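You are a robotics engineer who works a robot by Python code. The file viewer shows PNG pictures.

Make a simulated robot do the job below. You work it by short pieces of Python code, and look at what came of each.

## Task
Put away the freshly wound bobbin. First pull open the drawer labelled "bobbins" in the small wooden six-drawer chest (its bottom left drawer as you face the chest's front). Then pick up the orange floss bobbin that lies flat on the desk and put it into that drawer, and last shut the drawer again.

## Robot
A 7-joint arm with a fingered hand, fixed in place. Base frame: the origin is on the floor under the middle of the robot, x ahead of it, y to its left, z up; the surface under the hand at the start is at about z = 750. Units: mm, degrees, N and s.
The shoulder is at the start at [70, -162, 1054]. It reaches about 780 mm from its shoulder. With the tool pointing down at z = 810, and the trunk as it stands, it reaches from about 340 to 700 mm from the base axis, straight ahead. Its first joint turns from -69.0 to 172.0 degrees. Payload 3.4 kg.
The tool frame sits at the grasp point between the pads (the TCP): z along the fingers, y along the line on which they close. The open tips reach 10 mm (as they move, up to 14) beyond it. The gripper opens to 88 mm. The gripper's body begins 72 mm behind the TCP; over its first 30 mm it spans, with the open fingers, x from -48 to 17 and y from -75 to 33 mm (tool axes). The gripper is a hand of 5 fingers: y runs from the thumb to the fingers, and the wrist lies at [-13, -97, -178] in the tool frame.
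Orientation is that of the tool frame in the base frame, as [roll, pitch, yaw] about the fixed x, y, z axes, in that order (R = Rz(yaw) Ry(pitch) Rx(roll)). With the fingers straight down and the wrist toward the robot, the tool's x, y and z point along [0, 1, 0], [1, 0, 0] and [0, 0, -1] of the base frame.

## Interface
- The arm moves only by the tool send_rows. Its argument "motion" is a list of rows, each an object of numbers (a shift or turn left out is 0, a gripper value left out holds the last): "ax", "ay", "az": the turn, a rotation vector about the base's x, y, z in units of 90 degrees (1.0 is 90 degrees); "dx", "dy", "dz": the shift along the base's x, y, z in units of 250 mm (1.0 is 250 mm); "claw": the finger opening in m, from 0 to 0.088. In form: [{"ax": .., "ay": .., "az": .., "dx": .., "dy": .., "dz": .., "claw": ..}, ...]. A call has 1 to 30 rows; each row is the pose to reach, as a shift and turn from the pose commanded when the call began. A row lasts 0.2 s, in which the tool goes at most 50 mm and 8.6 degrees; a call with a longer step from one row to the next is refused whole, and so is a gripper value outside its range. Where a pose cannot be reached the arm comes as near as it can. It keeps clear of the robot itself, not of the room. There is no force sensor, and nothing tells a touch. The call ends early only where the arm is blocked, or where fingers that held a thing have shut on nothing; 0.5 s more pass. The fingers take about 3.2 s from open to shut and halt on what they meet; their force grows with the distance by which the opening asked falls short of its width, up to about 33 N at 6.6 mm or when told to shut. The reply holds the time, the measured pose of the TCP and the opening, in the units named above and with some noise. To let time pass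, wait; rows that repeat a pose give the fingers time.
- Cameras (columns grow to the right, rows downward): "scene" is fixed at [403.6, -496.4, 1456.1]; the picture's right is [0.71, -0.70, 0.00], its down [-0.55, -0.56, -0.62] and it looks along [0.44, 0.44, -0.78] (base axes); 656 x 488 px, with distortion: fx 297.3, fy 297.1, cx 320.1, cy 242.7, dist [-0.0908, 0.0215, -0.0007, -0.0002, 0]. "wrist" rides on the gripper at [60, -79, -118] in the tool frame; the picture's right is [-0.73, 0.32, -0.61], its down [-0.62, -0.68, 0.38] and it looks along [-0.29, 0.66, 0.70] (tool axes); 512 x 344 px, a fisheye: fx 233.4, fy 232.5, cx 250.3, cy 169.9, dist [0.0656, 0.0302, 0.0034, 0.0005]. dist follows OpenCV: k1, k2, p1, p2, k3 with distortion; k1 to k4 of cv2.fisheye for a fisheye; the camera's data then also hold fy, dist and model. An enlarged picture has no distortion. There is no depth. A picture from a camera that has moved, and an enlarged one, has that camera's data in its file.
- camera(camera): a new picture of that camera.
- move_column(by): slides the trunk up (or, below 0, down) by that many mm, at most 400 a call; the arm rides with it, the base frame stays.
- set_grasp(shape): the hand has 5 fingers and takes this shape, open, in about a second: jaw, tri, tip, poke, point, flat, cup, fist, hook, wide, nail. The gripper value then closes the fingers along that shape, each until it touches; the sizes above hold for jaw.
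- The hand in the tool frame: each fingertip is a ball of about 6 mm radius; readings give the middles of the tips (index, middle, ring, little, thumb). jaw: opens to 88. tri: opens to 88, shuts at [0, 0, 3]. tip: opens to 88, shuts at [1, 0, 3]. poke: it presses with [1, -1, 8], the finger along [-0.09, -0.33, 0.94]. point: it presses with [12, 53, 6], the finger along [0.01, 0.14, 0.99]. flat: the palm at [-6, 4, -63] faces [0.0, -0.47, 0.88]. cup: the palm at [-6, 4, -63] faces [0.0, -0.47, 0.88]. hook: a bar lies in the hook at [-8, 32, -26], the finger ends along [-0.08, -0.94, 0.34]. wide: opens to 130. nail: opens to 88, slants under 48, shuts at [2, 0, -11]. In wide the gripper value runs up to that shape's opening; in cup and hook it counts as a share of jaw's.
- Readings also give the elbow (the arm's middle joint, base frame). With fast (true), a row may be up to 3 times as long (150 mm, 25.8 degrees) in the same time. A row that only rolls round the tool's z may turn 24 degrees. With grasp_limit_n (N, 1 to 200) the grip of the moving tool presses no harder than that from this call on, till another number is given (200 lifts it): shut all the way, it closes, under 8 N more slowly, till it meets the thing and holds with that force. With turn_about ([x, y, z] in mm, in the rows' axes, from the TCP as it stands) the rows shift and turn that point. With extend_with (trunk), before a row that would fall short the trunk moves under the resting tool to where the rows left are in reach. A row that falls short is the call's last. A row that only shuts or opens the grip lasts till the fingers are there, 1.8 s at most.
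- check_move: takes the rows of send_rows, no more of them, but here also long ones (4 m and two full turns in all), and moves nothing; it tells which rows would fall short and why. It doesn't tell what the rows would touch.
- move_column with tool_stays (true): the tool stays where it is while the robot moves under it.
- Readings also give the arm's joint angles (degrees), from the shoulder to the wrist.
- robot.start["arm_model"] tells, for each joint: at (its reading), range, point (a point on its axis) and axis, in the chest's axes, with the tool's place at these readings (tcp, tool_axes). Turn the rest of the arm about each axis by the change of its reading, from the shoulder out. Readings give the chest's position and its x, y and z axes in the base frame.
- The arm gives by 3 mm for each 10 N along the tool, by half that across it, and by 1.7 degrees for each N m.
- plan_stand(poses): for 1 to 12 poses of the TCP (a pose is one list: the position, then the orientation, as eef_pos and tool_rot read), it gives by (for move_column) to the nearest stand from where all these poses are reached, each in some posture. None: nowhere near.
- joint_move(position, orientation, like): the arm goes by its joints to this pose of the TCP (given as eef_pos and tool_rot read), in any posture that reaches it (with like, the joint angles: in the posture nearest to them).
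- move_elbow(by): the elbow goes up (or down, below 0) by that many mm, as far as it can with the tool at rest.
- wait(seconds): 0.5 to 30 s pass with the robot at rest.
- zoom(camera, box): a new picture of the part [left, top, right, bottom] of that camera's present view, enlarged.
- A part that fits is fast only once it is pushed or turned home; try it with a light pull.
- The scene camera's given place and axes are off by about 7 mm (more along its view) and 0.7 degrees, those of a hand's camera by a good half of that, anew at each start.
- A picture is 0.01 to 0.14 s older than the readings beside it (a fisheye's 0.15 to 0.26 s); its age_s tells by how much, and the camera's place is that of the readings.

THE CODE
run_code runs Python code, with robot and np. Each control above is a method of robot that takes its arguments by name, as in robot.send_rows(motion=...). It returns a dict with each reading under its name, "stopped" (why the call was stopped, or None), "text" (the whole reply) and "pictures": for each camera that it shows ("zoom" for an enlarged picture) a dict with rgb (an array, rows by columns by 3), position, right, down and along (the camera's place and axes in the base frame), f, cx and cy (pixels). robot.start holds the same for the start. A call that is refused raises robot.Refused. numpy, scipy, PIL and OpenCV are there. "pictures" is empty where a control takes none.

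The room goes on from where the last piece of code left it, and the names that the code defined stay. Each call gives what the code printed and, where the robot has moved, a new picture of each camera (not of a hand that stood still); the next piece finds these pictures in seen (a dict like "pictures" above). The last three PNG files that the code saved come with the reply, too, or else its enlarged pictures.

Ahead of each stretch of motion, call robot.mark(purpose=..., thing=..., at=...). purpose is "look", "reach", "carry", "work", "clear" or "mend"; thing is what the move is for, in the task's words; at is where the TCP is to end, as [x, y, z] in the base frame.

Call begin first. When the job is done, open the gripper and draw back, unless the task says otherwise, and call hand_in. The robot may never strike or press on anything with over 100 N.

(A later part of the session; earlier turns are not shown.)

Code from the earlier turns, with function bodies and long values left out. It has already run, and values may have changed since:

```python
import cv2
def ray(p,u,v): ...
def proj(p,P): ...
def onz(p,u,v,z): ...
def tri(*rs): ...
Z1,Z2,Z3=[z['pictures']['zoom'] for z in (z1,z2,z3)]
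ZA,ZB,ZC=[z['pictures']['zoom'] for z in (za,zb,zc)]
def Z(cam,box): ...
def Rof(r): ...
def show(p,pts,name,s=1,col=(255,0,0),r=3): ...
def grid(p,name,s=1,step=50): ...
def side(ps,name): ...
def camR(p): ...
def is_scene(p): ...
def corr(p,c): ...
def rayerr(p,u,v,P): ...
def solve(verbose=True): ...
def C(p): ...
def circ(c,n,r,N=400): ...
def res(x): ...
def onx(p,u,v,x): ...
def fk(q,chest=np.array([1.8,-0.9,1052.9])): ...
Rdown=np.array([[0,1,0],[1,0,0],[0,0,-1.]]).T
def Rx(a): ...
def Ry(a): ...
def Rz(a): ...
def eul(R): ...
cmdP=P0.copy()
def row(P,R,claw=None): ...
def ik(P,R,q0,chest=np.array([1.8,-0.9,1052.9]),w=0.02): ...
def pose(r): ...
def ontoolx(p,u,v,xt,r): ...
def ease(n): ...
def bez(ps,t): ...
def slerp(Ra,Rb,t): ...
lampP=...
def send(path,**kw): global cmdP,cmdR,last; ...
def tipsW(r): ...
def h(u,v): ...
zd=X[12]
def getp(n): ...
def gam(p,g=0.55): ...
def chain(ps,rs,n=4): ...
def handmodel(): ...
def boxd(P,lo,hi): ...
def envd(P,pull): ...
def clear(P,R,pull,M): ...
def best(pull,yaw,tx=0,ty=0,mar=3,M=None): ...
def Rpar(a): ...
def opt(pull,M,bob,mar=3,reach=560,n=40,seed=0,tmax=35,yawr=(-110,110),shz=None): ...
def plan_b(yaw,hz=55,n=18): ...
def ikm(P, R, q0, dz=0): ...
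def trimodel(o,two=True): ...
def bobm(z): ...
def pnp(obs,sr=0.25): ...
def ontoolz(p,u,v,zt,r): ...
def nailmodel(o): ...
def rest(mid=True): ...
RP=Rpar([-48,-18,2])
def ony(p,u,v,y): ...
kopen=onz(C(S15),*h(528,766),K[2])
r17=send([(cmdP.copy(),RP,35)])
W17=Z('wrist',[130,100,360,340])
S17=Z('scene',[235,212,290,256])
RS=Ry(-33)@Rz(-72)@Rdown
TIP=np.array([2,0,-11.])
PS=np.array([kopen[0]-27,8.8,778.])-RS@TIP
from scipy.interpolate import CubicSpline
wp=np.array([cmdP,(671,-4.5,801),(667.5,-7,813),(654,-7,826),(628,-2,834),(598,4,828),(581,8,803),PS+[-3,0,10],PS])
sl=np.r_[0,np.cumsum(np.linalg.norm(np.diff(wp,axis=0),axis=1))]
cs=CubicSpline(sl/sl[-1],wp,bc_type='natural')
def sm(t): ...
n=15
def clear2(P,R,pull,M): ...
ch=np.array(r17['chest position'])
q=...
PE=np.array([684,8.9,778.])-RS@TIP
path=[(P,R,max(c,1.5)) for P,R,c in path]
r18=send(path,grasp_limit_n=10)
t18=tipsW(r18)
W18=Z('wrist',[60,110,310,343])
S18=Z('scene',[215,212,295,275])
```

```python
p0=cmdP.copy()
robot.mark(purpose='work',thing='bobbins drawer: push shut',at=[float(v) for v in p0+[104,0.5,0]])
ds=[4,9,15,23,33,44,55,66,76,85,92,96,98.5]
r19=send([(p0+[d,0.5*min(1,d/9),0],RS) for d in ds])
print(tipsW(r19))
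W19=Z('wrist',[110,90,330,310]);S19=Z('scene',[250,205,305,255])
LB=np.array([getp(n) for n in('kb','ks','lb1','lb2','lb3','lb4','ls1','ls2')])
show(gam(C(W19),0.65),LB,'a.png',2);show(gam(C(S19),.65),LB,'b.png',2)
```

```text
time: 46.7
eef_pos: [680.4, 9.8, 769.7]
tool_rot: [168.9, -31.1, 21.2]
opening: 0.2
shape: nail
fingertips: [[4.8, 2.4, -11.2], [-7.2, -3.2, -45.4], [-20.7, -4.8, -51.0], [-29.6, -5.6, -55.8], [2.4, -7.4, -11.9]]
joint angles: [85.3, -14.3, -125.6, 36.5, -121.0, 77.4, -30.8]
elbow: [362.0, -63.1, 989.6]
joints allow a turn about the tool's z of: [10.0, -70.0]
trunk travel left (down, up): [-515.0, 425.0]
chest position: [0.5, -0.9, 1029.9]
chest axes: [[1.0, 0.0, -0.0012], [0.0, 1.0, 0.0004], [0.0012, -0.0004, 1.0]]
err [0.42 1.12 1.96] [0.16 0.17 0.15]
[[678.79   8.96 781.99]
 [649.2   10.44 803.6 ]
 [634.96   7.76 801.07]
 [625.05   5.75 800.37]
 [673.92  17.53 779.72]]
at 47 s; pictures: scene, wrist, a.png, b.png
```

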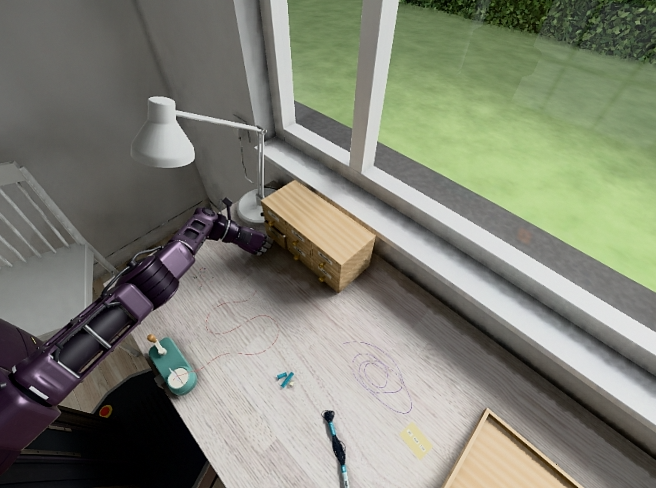

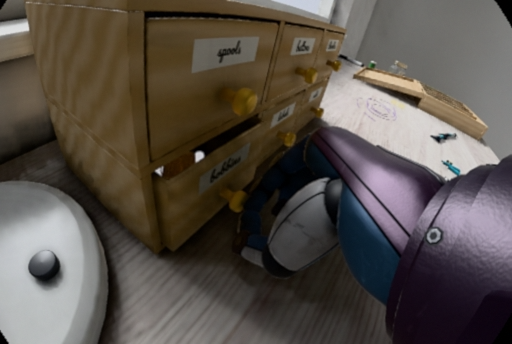

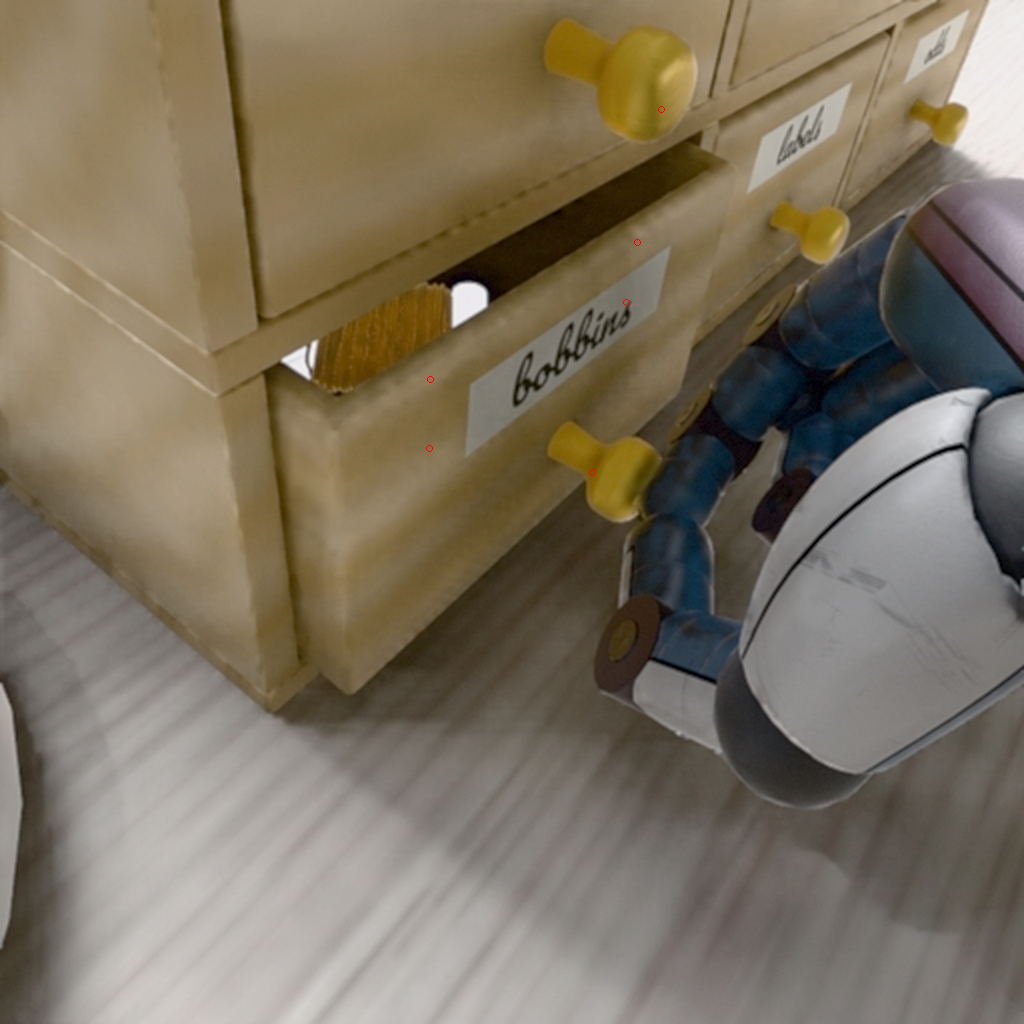

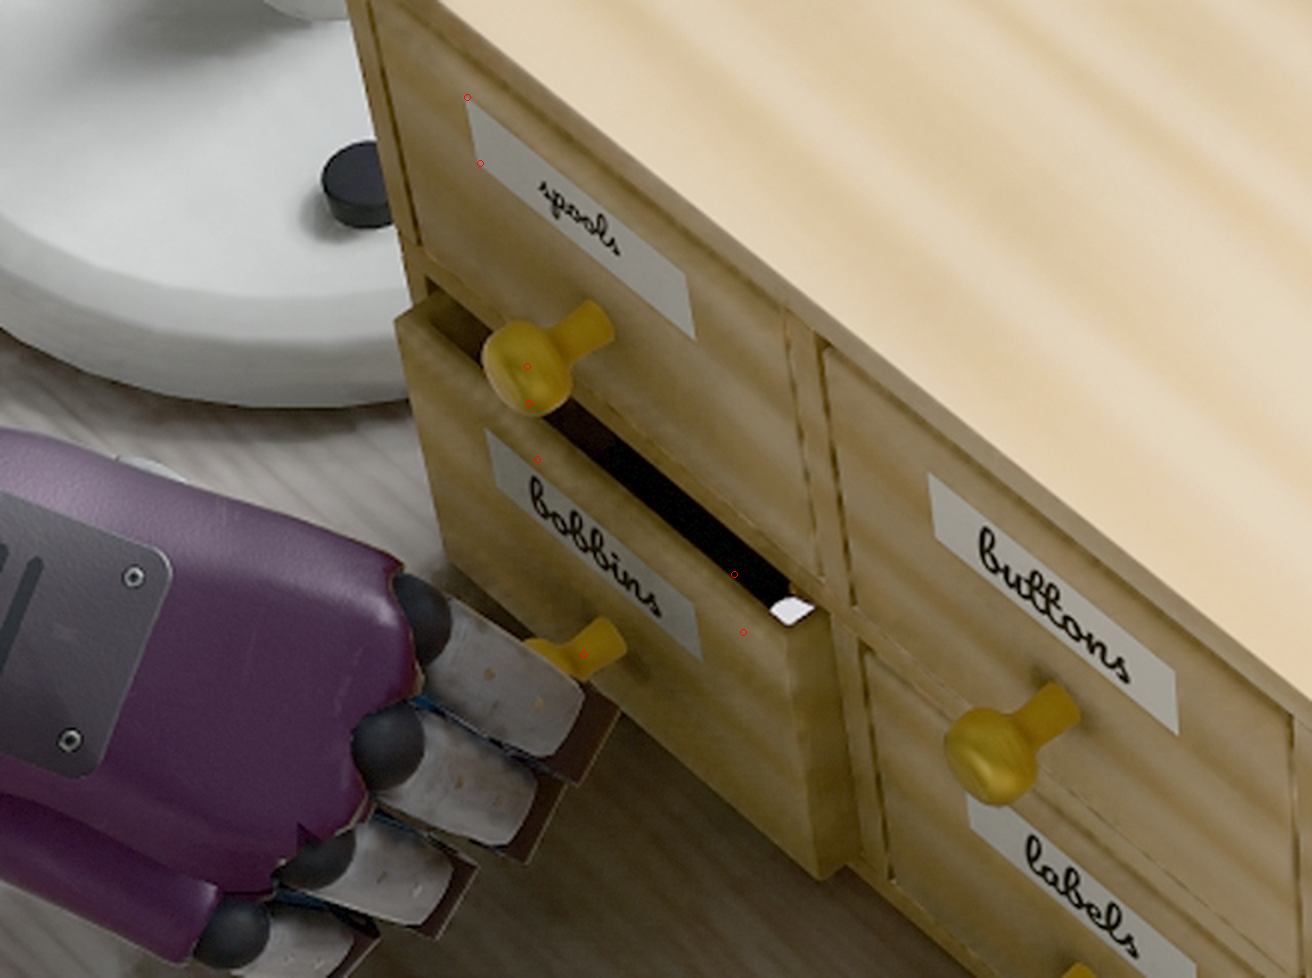

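```python
gaps=[getp(n)[0]-onz(C(S19),*h(*uv),getp(n)[2])[0] for n,uv in(('lb1',(704,663)),('lb2',(695,604)),('lb3',(485,429)),('lb4',(496,487)))]
print(gaps)
g=float(np.mean(gaps))+0.8
p0=cmdP.copy()
if 5<g<12:
    robot.mark(purpose='work',thing='bobbins drawer: push shut',at=[float(v) for v in p0+[g,0,0]])
    r20=send([(p0+[g*t,0,0],RS) for t in(.4,.75,1)])
    W20=Z('wrist',[110,90,330,310]);S20=Z('scene',[255,195,310,250])
    show(gam(C(W20),0.65),None,'a.png',2);side([gam(ZA,.65),gam(S20,.65)],'b.png')
```

```text
[np.float64(8.086173179331013), np.float64(7.830543801371618), np.float64(8.079175222994081), np.float64(8.094667793834901)]
time: 47.7
eef_pos: [688.6, 9.8, 769.5]
tool_rot: [168.9, -31.2, 21.1]
opening: 0.2
shape: nail
fingertips: [[4.8, 2.4, -11.2], [-7.2, -3.2, -45.4], [-20.7, -4.8, -51.0], [-29.6, -5.6, -55.8], [2.4, -7.4, -11.9]]
joint angles: [81.6, -16.2, -119.0, 27.7, -127.1, 76.4, -36.6]
elbow: [356.5, -50.3, 974.1]
joints allow a turn about the tool's z of: [0.0, -70.0]
trunk travel left (down, up): [-515.0, 425.0]
chest position: [0.8, -0.7, 1028.7]
chest axes: [[1.0, 0.0, -0.0004], [0.0, 1.0, 0.0004], [0.0004, -0.0004, 1.0]]
err [-0.21  1.12  1.76] [0.2  0.07 0.05]
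b.png offset 0 (656, 489)
b.png offset 656 (656, 489)
at 48 s; pictures: scene, wrist, a.png, b.png
```

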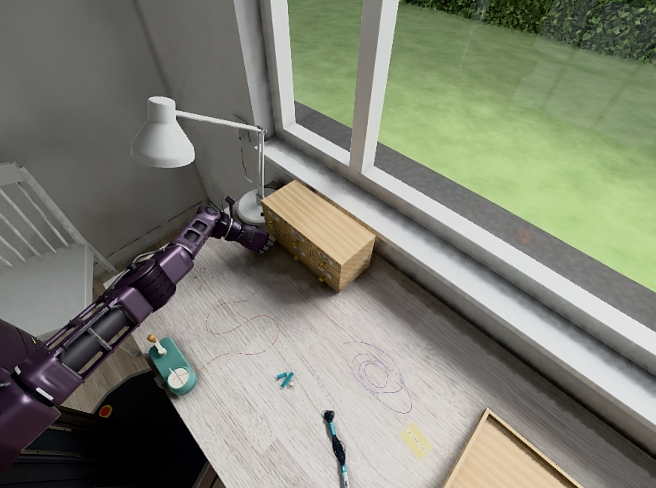

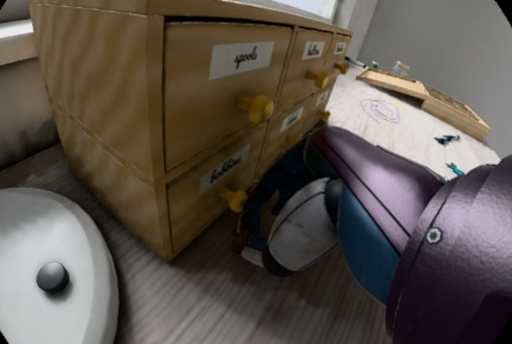

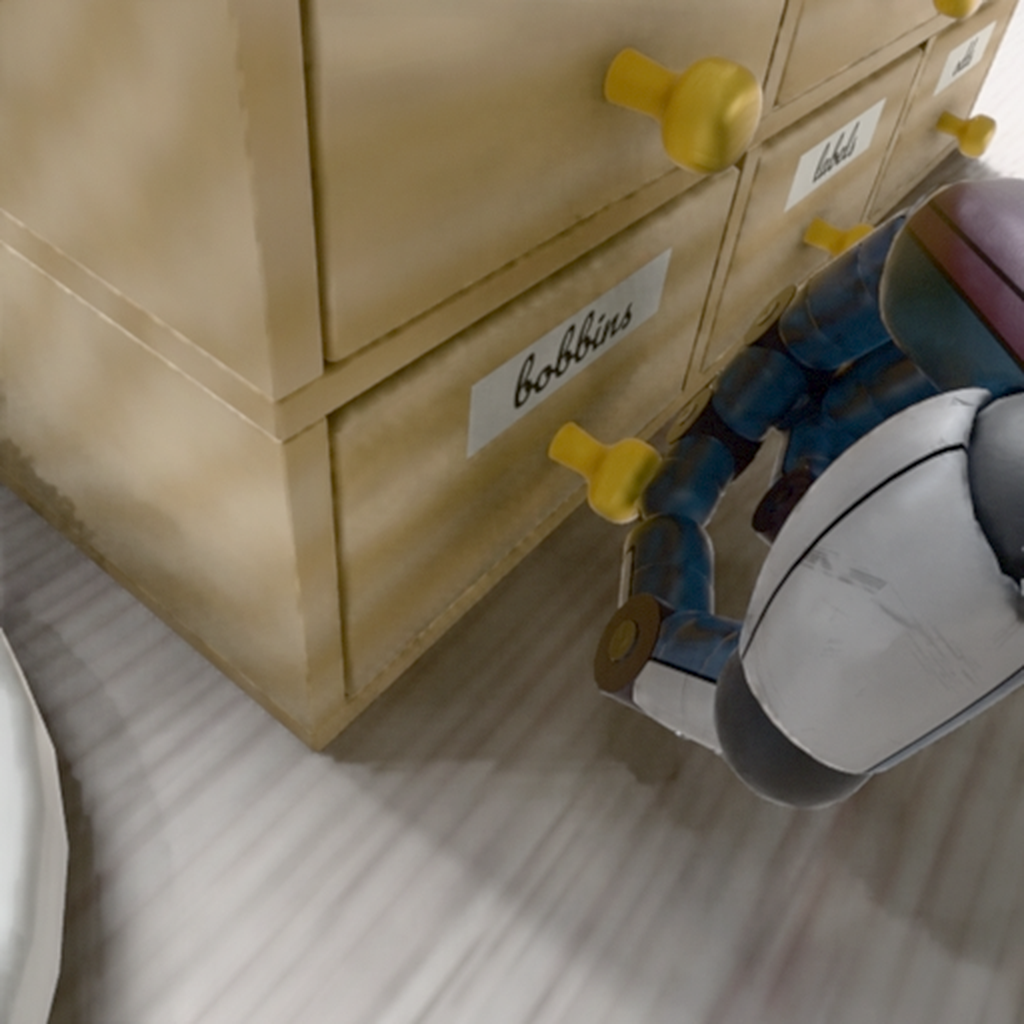

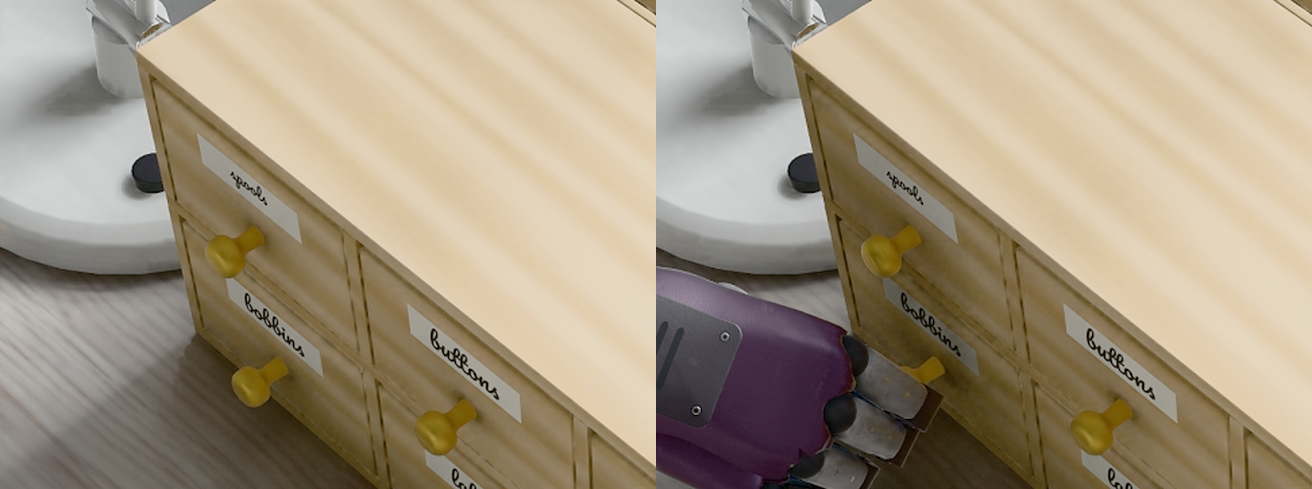

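```python
p0=cmdP.copy();END=np.array([545,-55,835.]);RE=Ry(-18)@Rz(-72)@Rdown
n=14
path=[(bez([p0,p0+[-70,0,12],END],t),slerp(RS,RE,t),min(88,1.5+max(0,i)*6.7)) for i,t in enumerate(ease(n))]
q=np.array(r20['joint angles']);ch=np.array(r20['chest position']);dl=[]
for P,R,c in path:
    q,e=ik(P,R,q,ch);pts=fk(q,ch)[2];arm=np.linspace(pts[3],pts[5],12);dl.append(round(np.linalg.norm(lampP[:,None]-arm[None],axis=2).min()))
ck=robot.check_move(motion=[row(*p) for p in path]);print(dl,ck['text'])
if ck['text'].startswith('every') and min(dl)>100:
    robot.mark(purpose='clear',thing='bobbins drawer',at=[float(v) for v in END])
    r21=send(path)
    S21=Z('scene',[245,170,385,300]);S21b=Z('scene',[255,195,310,250])
    side([Z1,S21],'a.png')
    def gs(p,b):return cv2.cvtColor(p['rgb'][b[1]:b[3],b[0]:b[2]],cv2.COLOR_RGB2GRAY).astype(np.float32)
    for nm,b in(('bobbins label',(235,290,315,365)),('spools label',(215,160,285,220))):
        a_,b_=gs(ZA,b),gs(S21b,b);print(nm,'shift px',cv2.phaseCorrelate(a_,b_,cv2.createHanningWindow(a_.shape[::-1],cv2.CV_32F)))
```

```text
[169, 167, 162, 158, 152, 148, 144, 140, 138, 136, 135, 135, 134, 135] every row is in reach
fingertips at the last pose, as now bent (base frame): [[546.0, -55.0, 848.0], [524.0, -53.0, 876.0], [509.0, -56.0, 878.0], [499.0, -58.0, 880.0], [541.0, -47.0, 847.0]]
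time: 51.0
eef_pos: [546.4, -53.9, 835.0]
tool_rot: [174.5, -17.4, 18.9]
opening: 85.8
shape: nail
fingertips: [[0.3, 48.1, 1.9], [-6.9, -3.1, -39.5], [-19.9, -5.8, -45.7], [-31.3, -6.9, -51.2], [-0.3, -50.9, 2.1]]
joint angles: [118.3, 0.7, -136.9, 95.2, -94.1, 78.1, -15.1]
elbow: [351.1, -145.0, 1157.6]
joints allow a turn about the tool's z of: [50.0, -130.0]
trunk travel left (down, up): [-515.0, 425.0]
chest position: [1.0, -1.9, 1029.4]
chest axes: [[1.0, 0.0, -0.001], [0.0, 1.0, 0.0007], [0.001, -0.0007, 1.0]]
err [1.4 1.1 0. ] [ 0.31 -0.22  0.11]
a.png offset 0 (656, 489)
a.png offset 656 (656, 489)
bobbins label shift px ((0.5758300981725526, -0.2651863913485144), 1.0441355803807577)
spools label shift px ((0.735246059396033, -0.1326947308744053), 0.960537091007939)
at 51 s; pictures: scene, wrist, a.png
```

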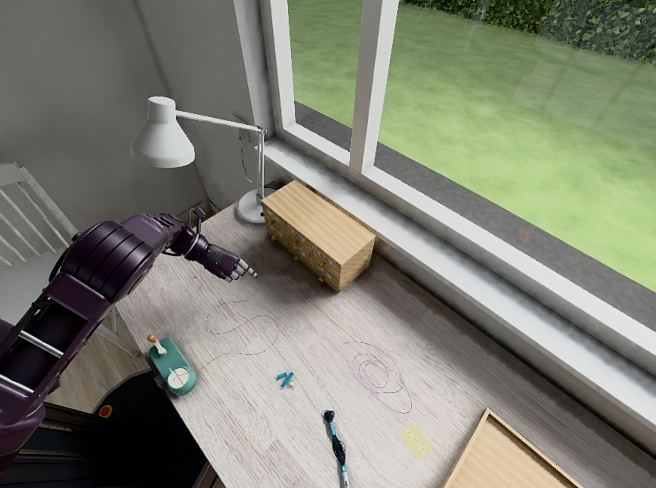

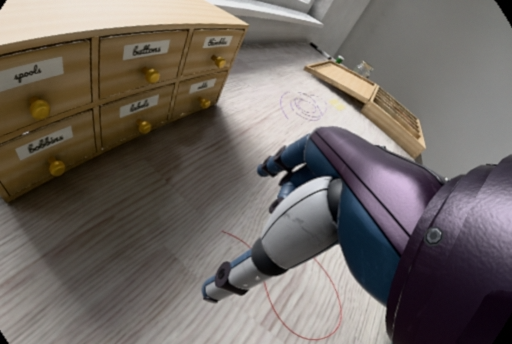

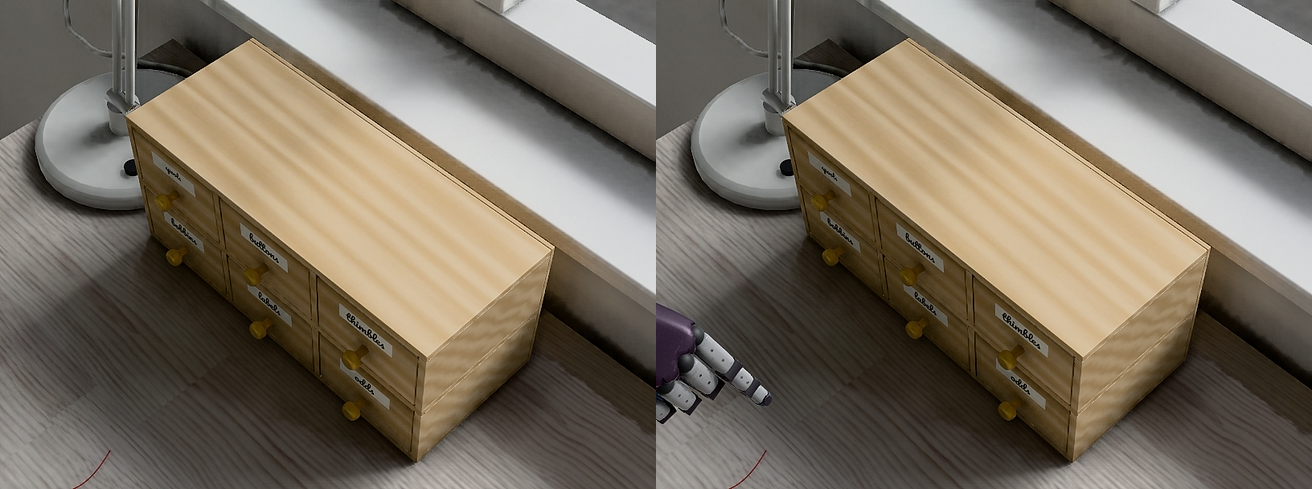

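Request:
hand_in()

```text
Handed in.
```

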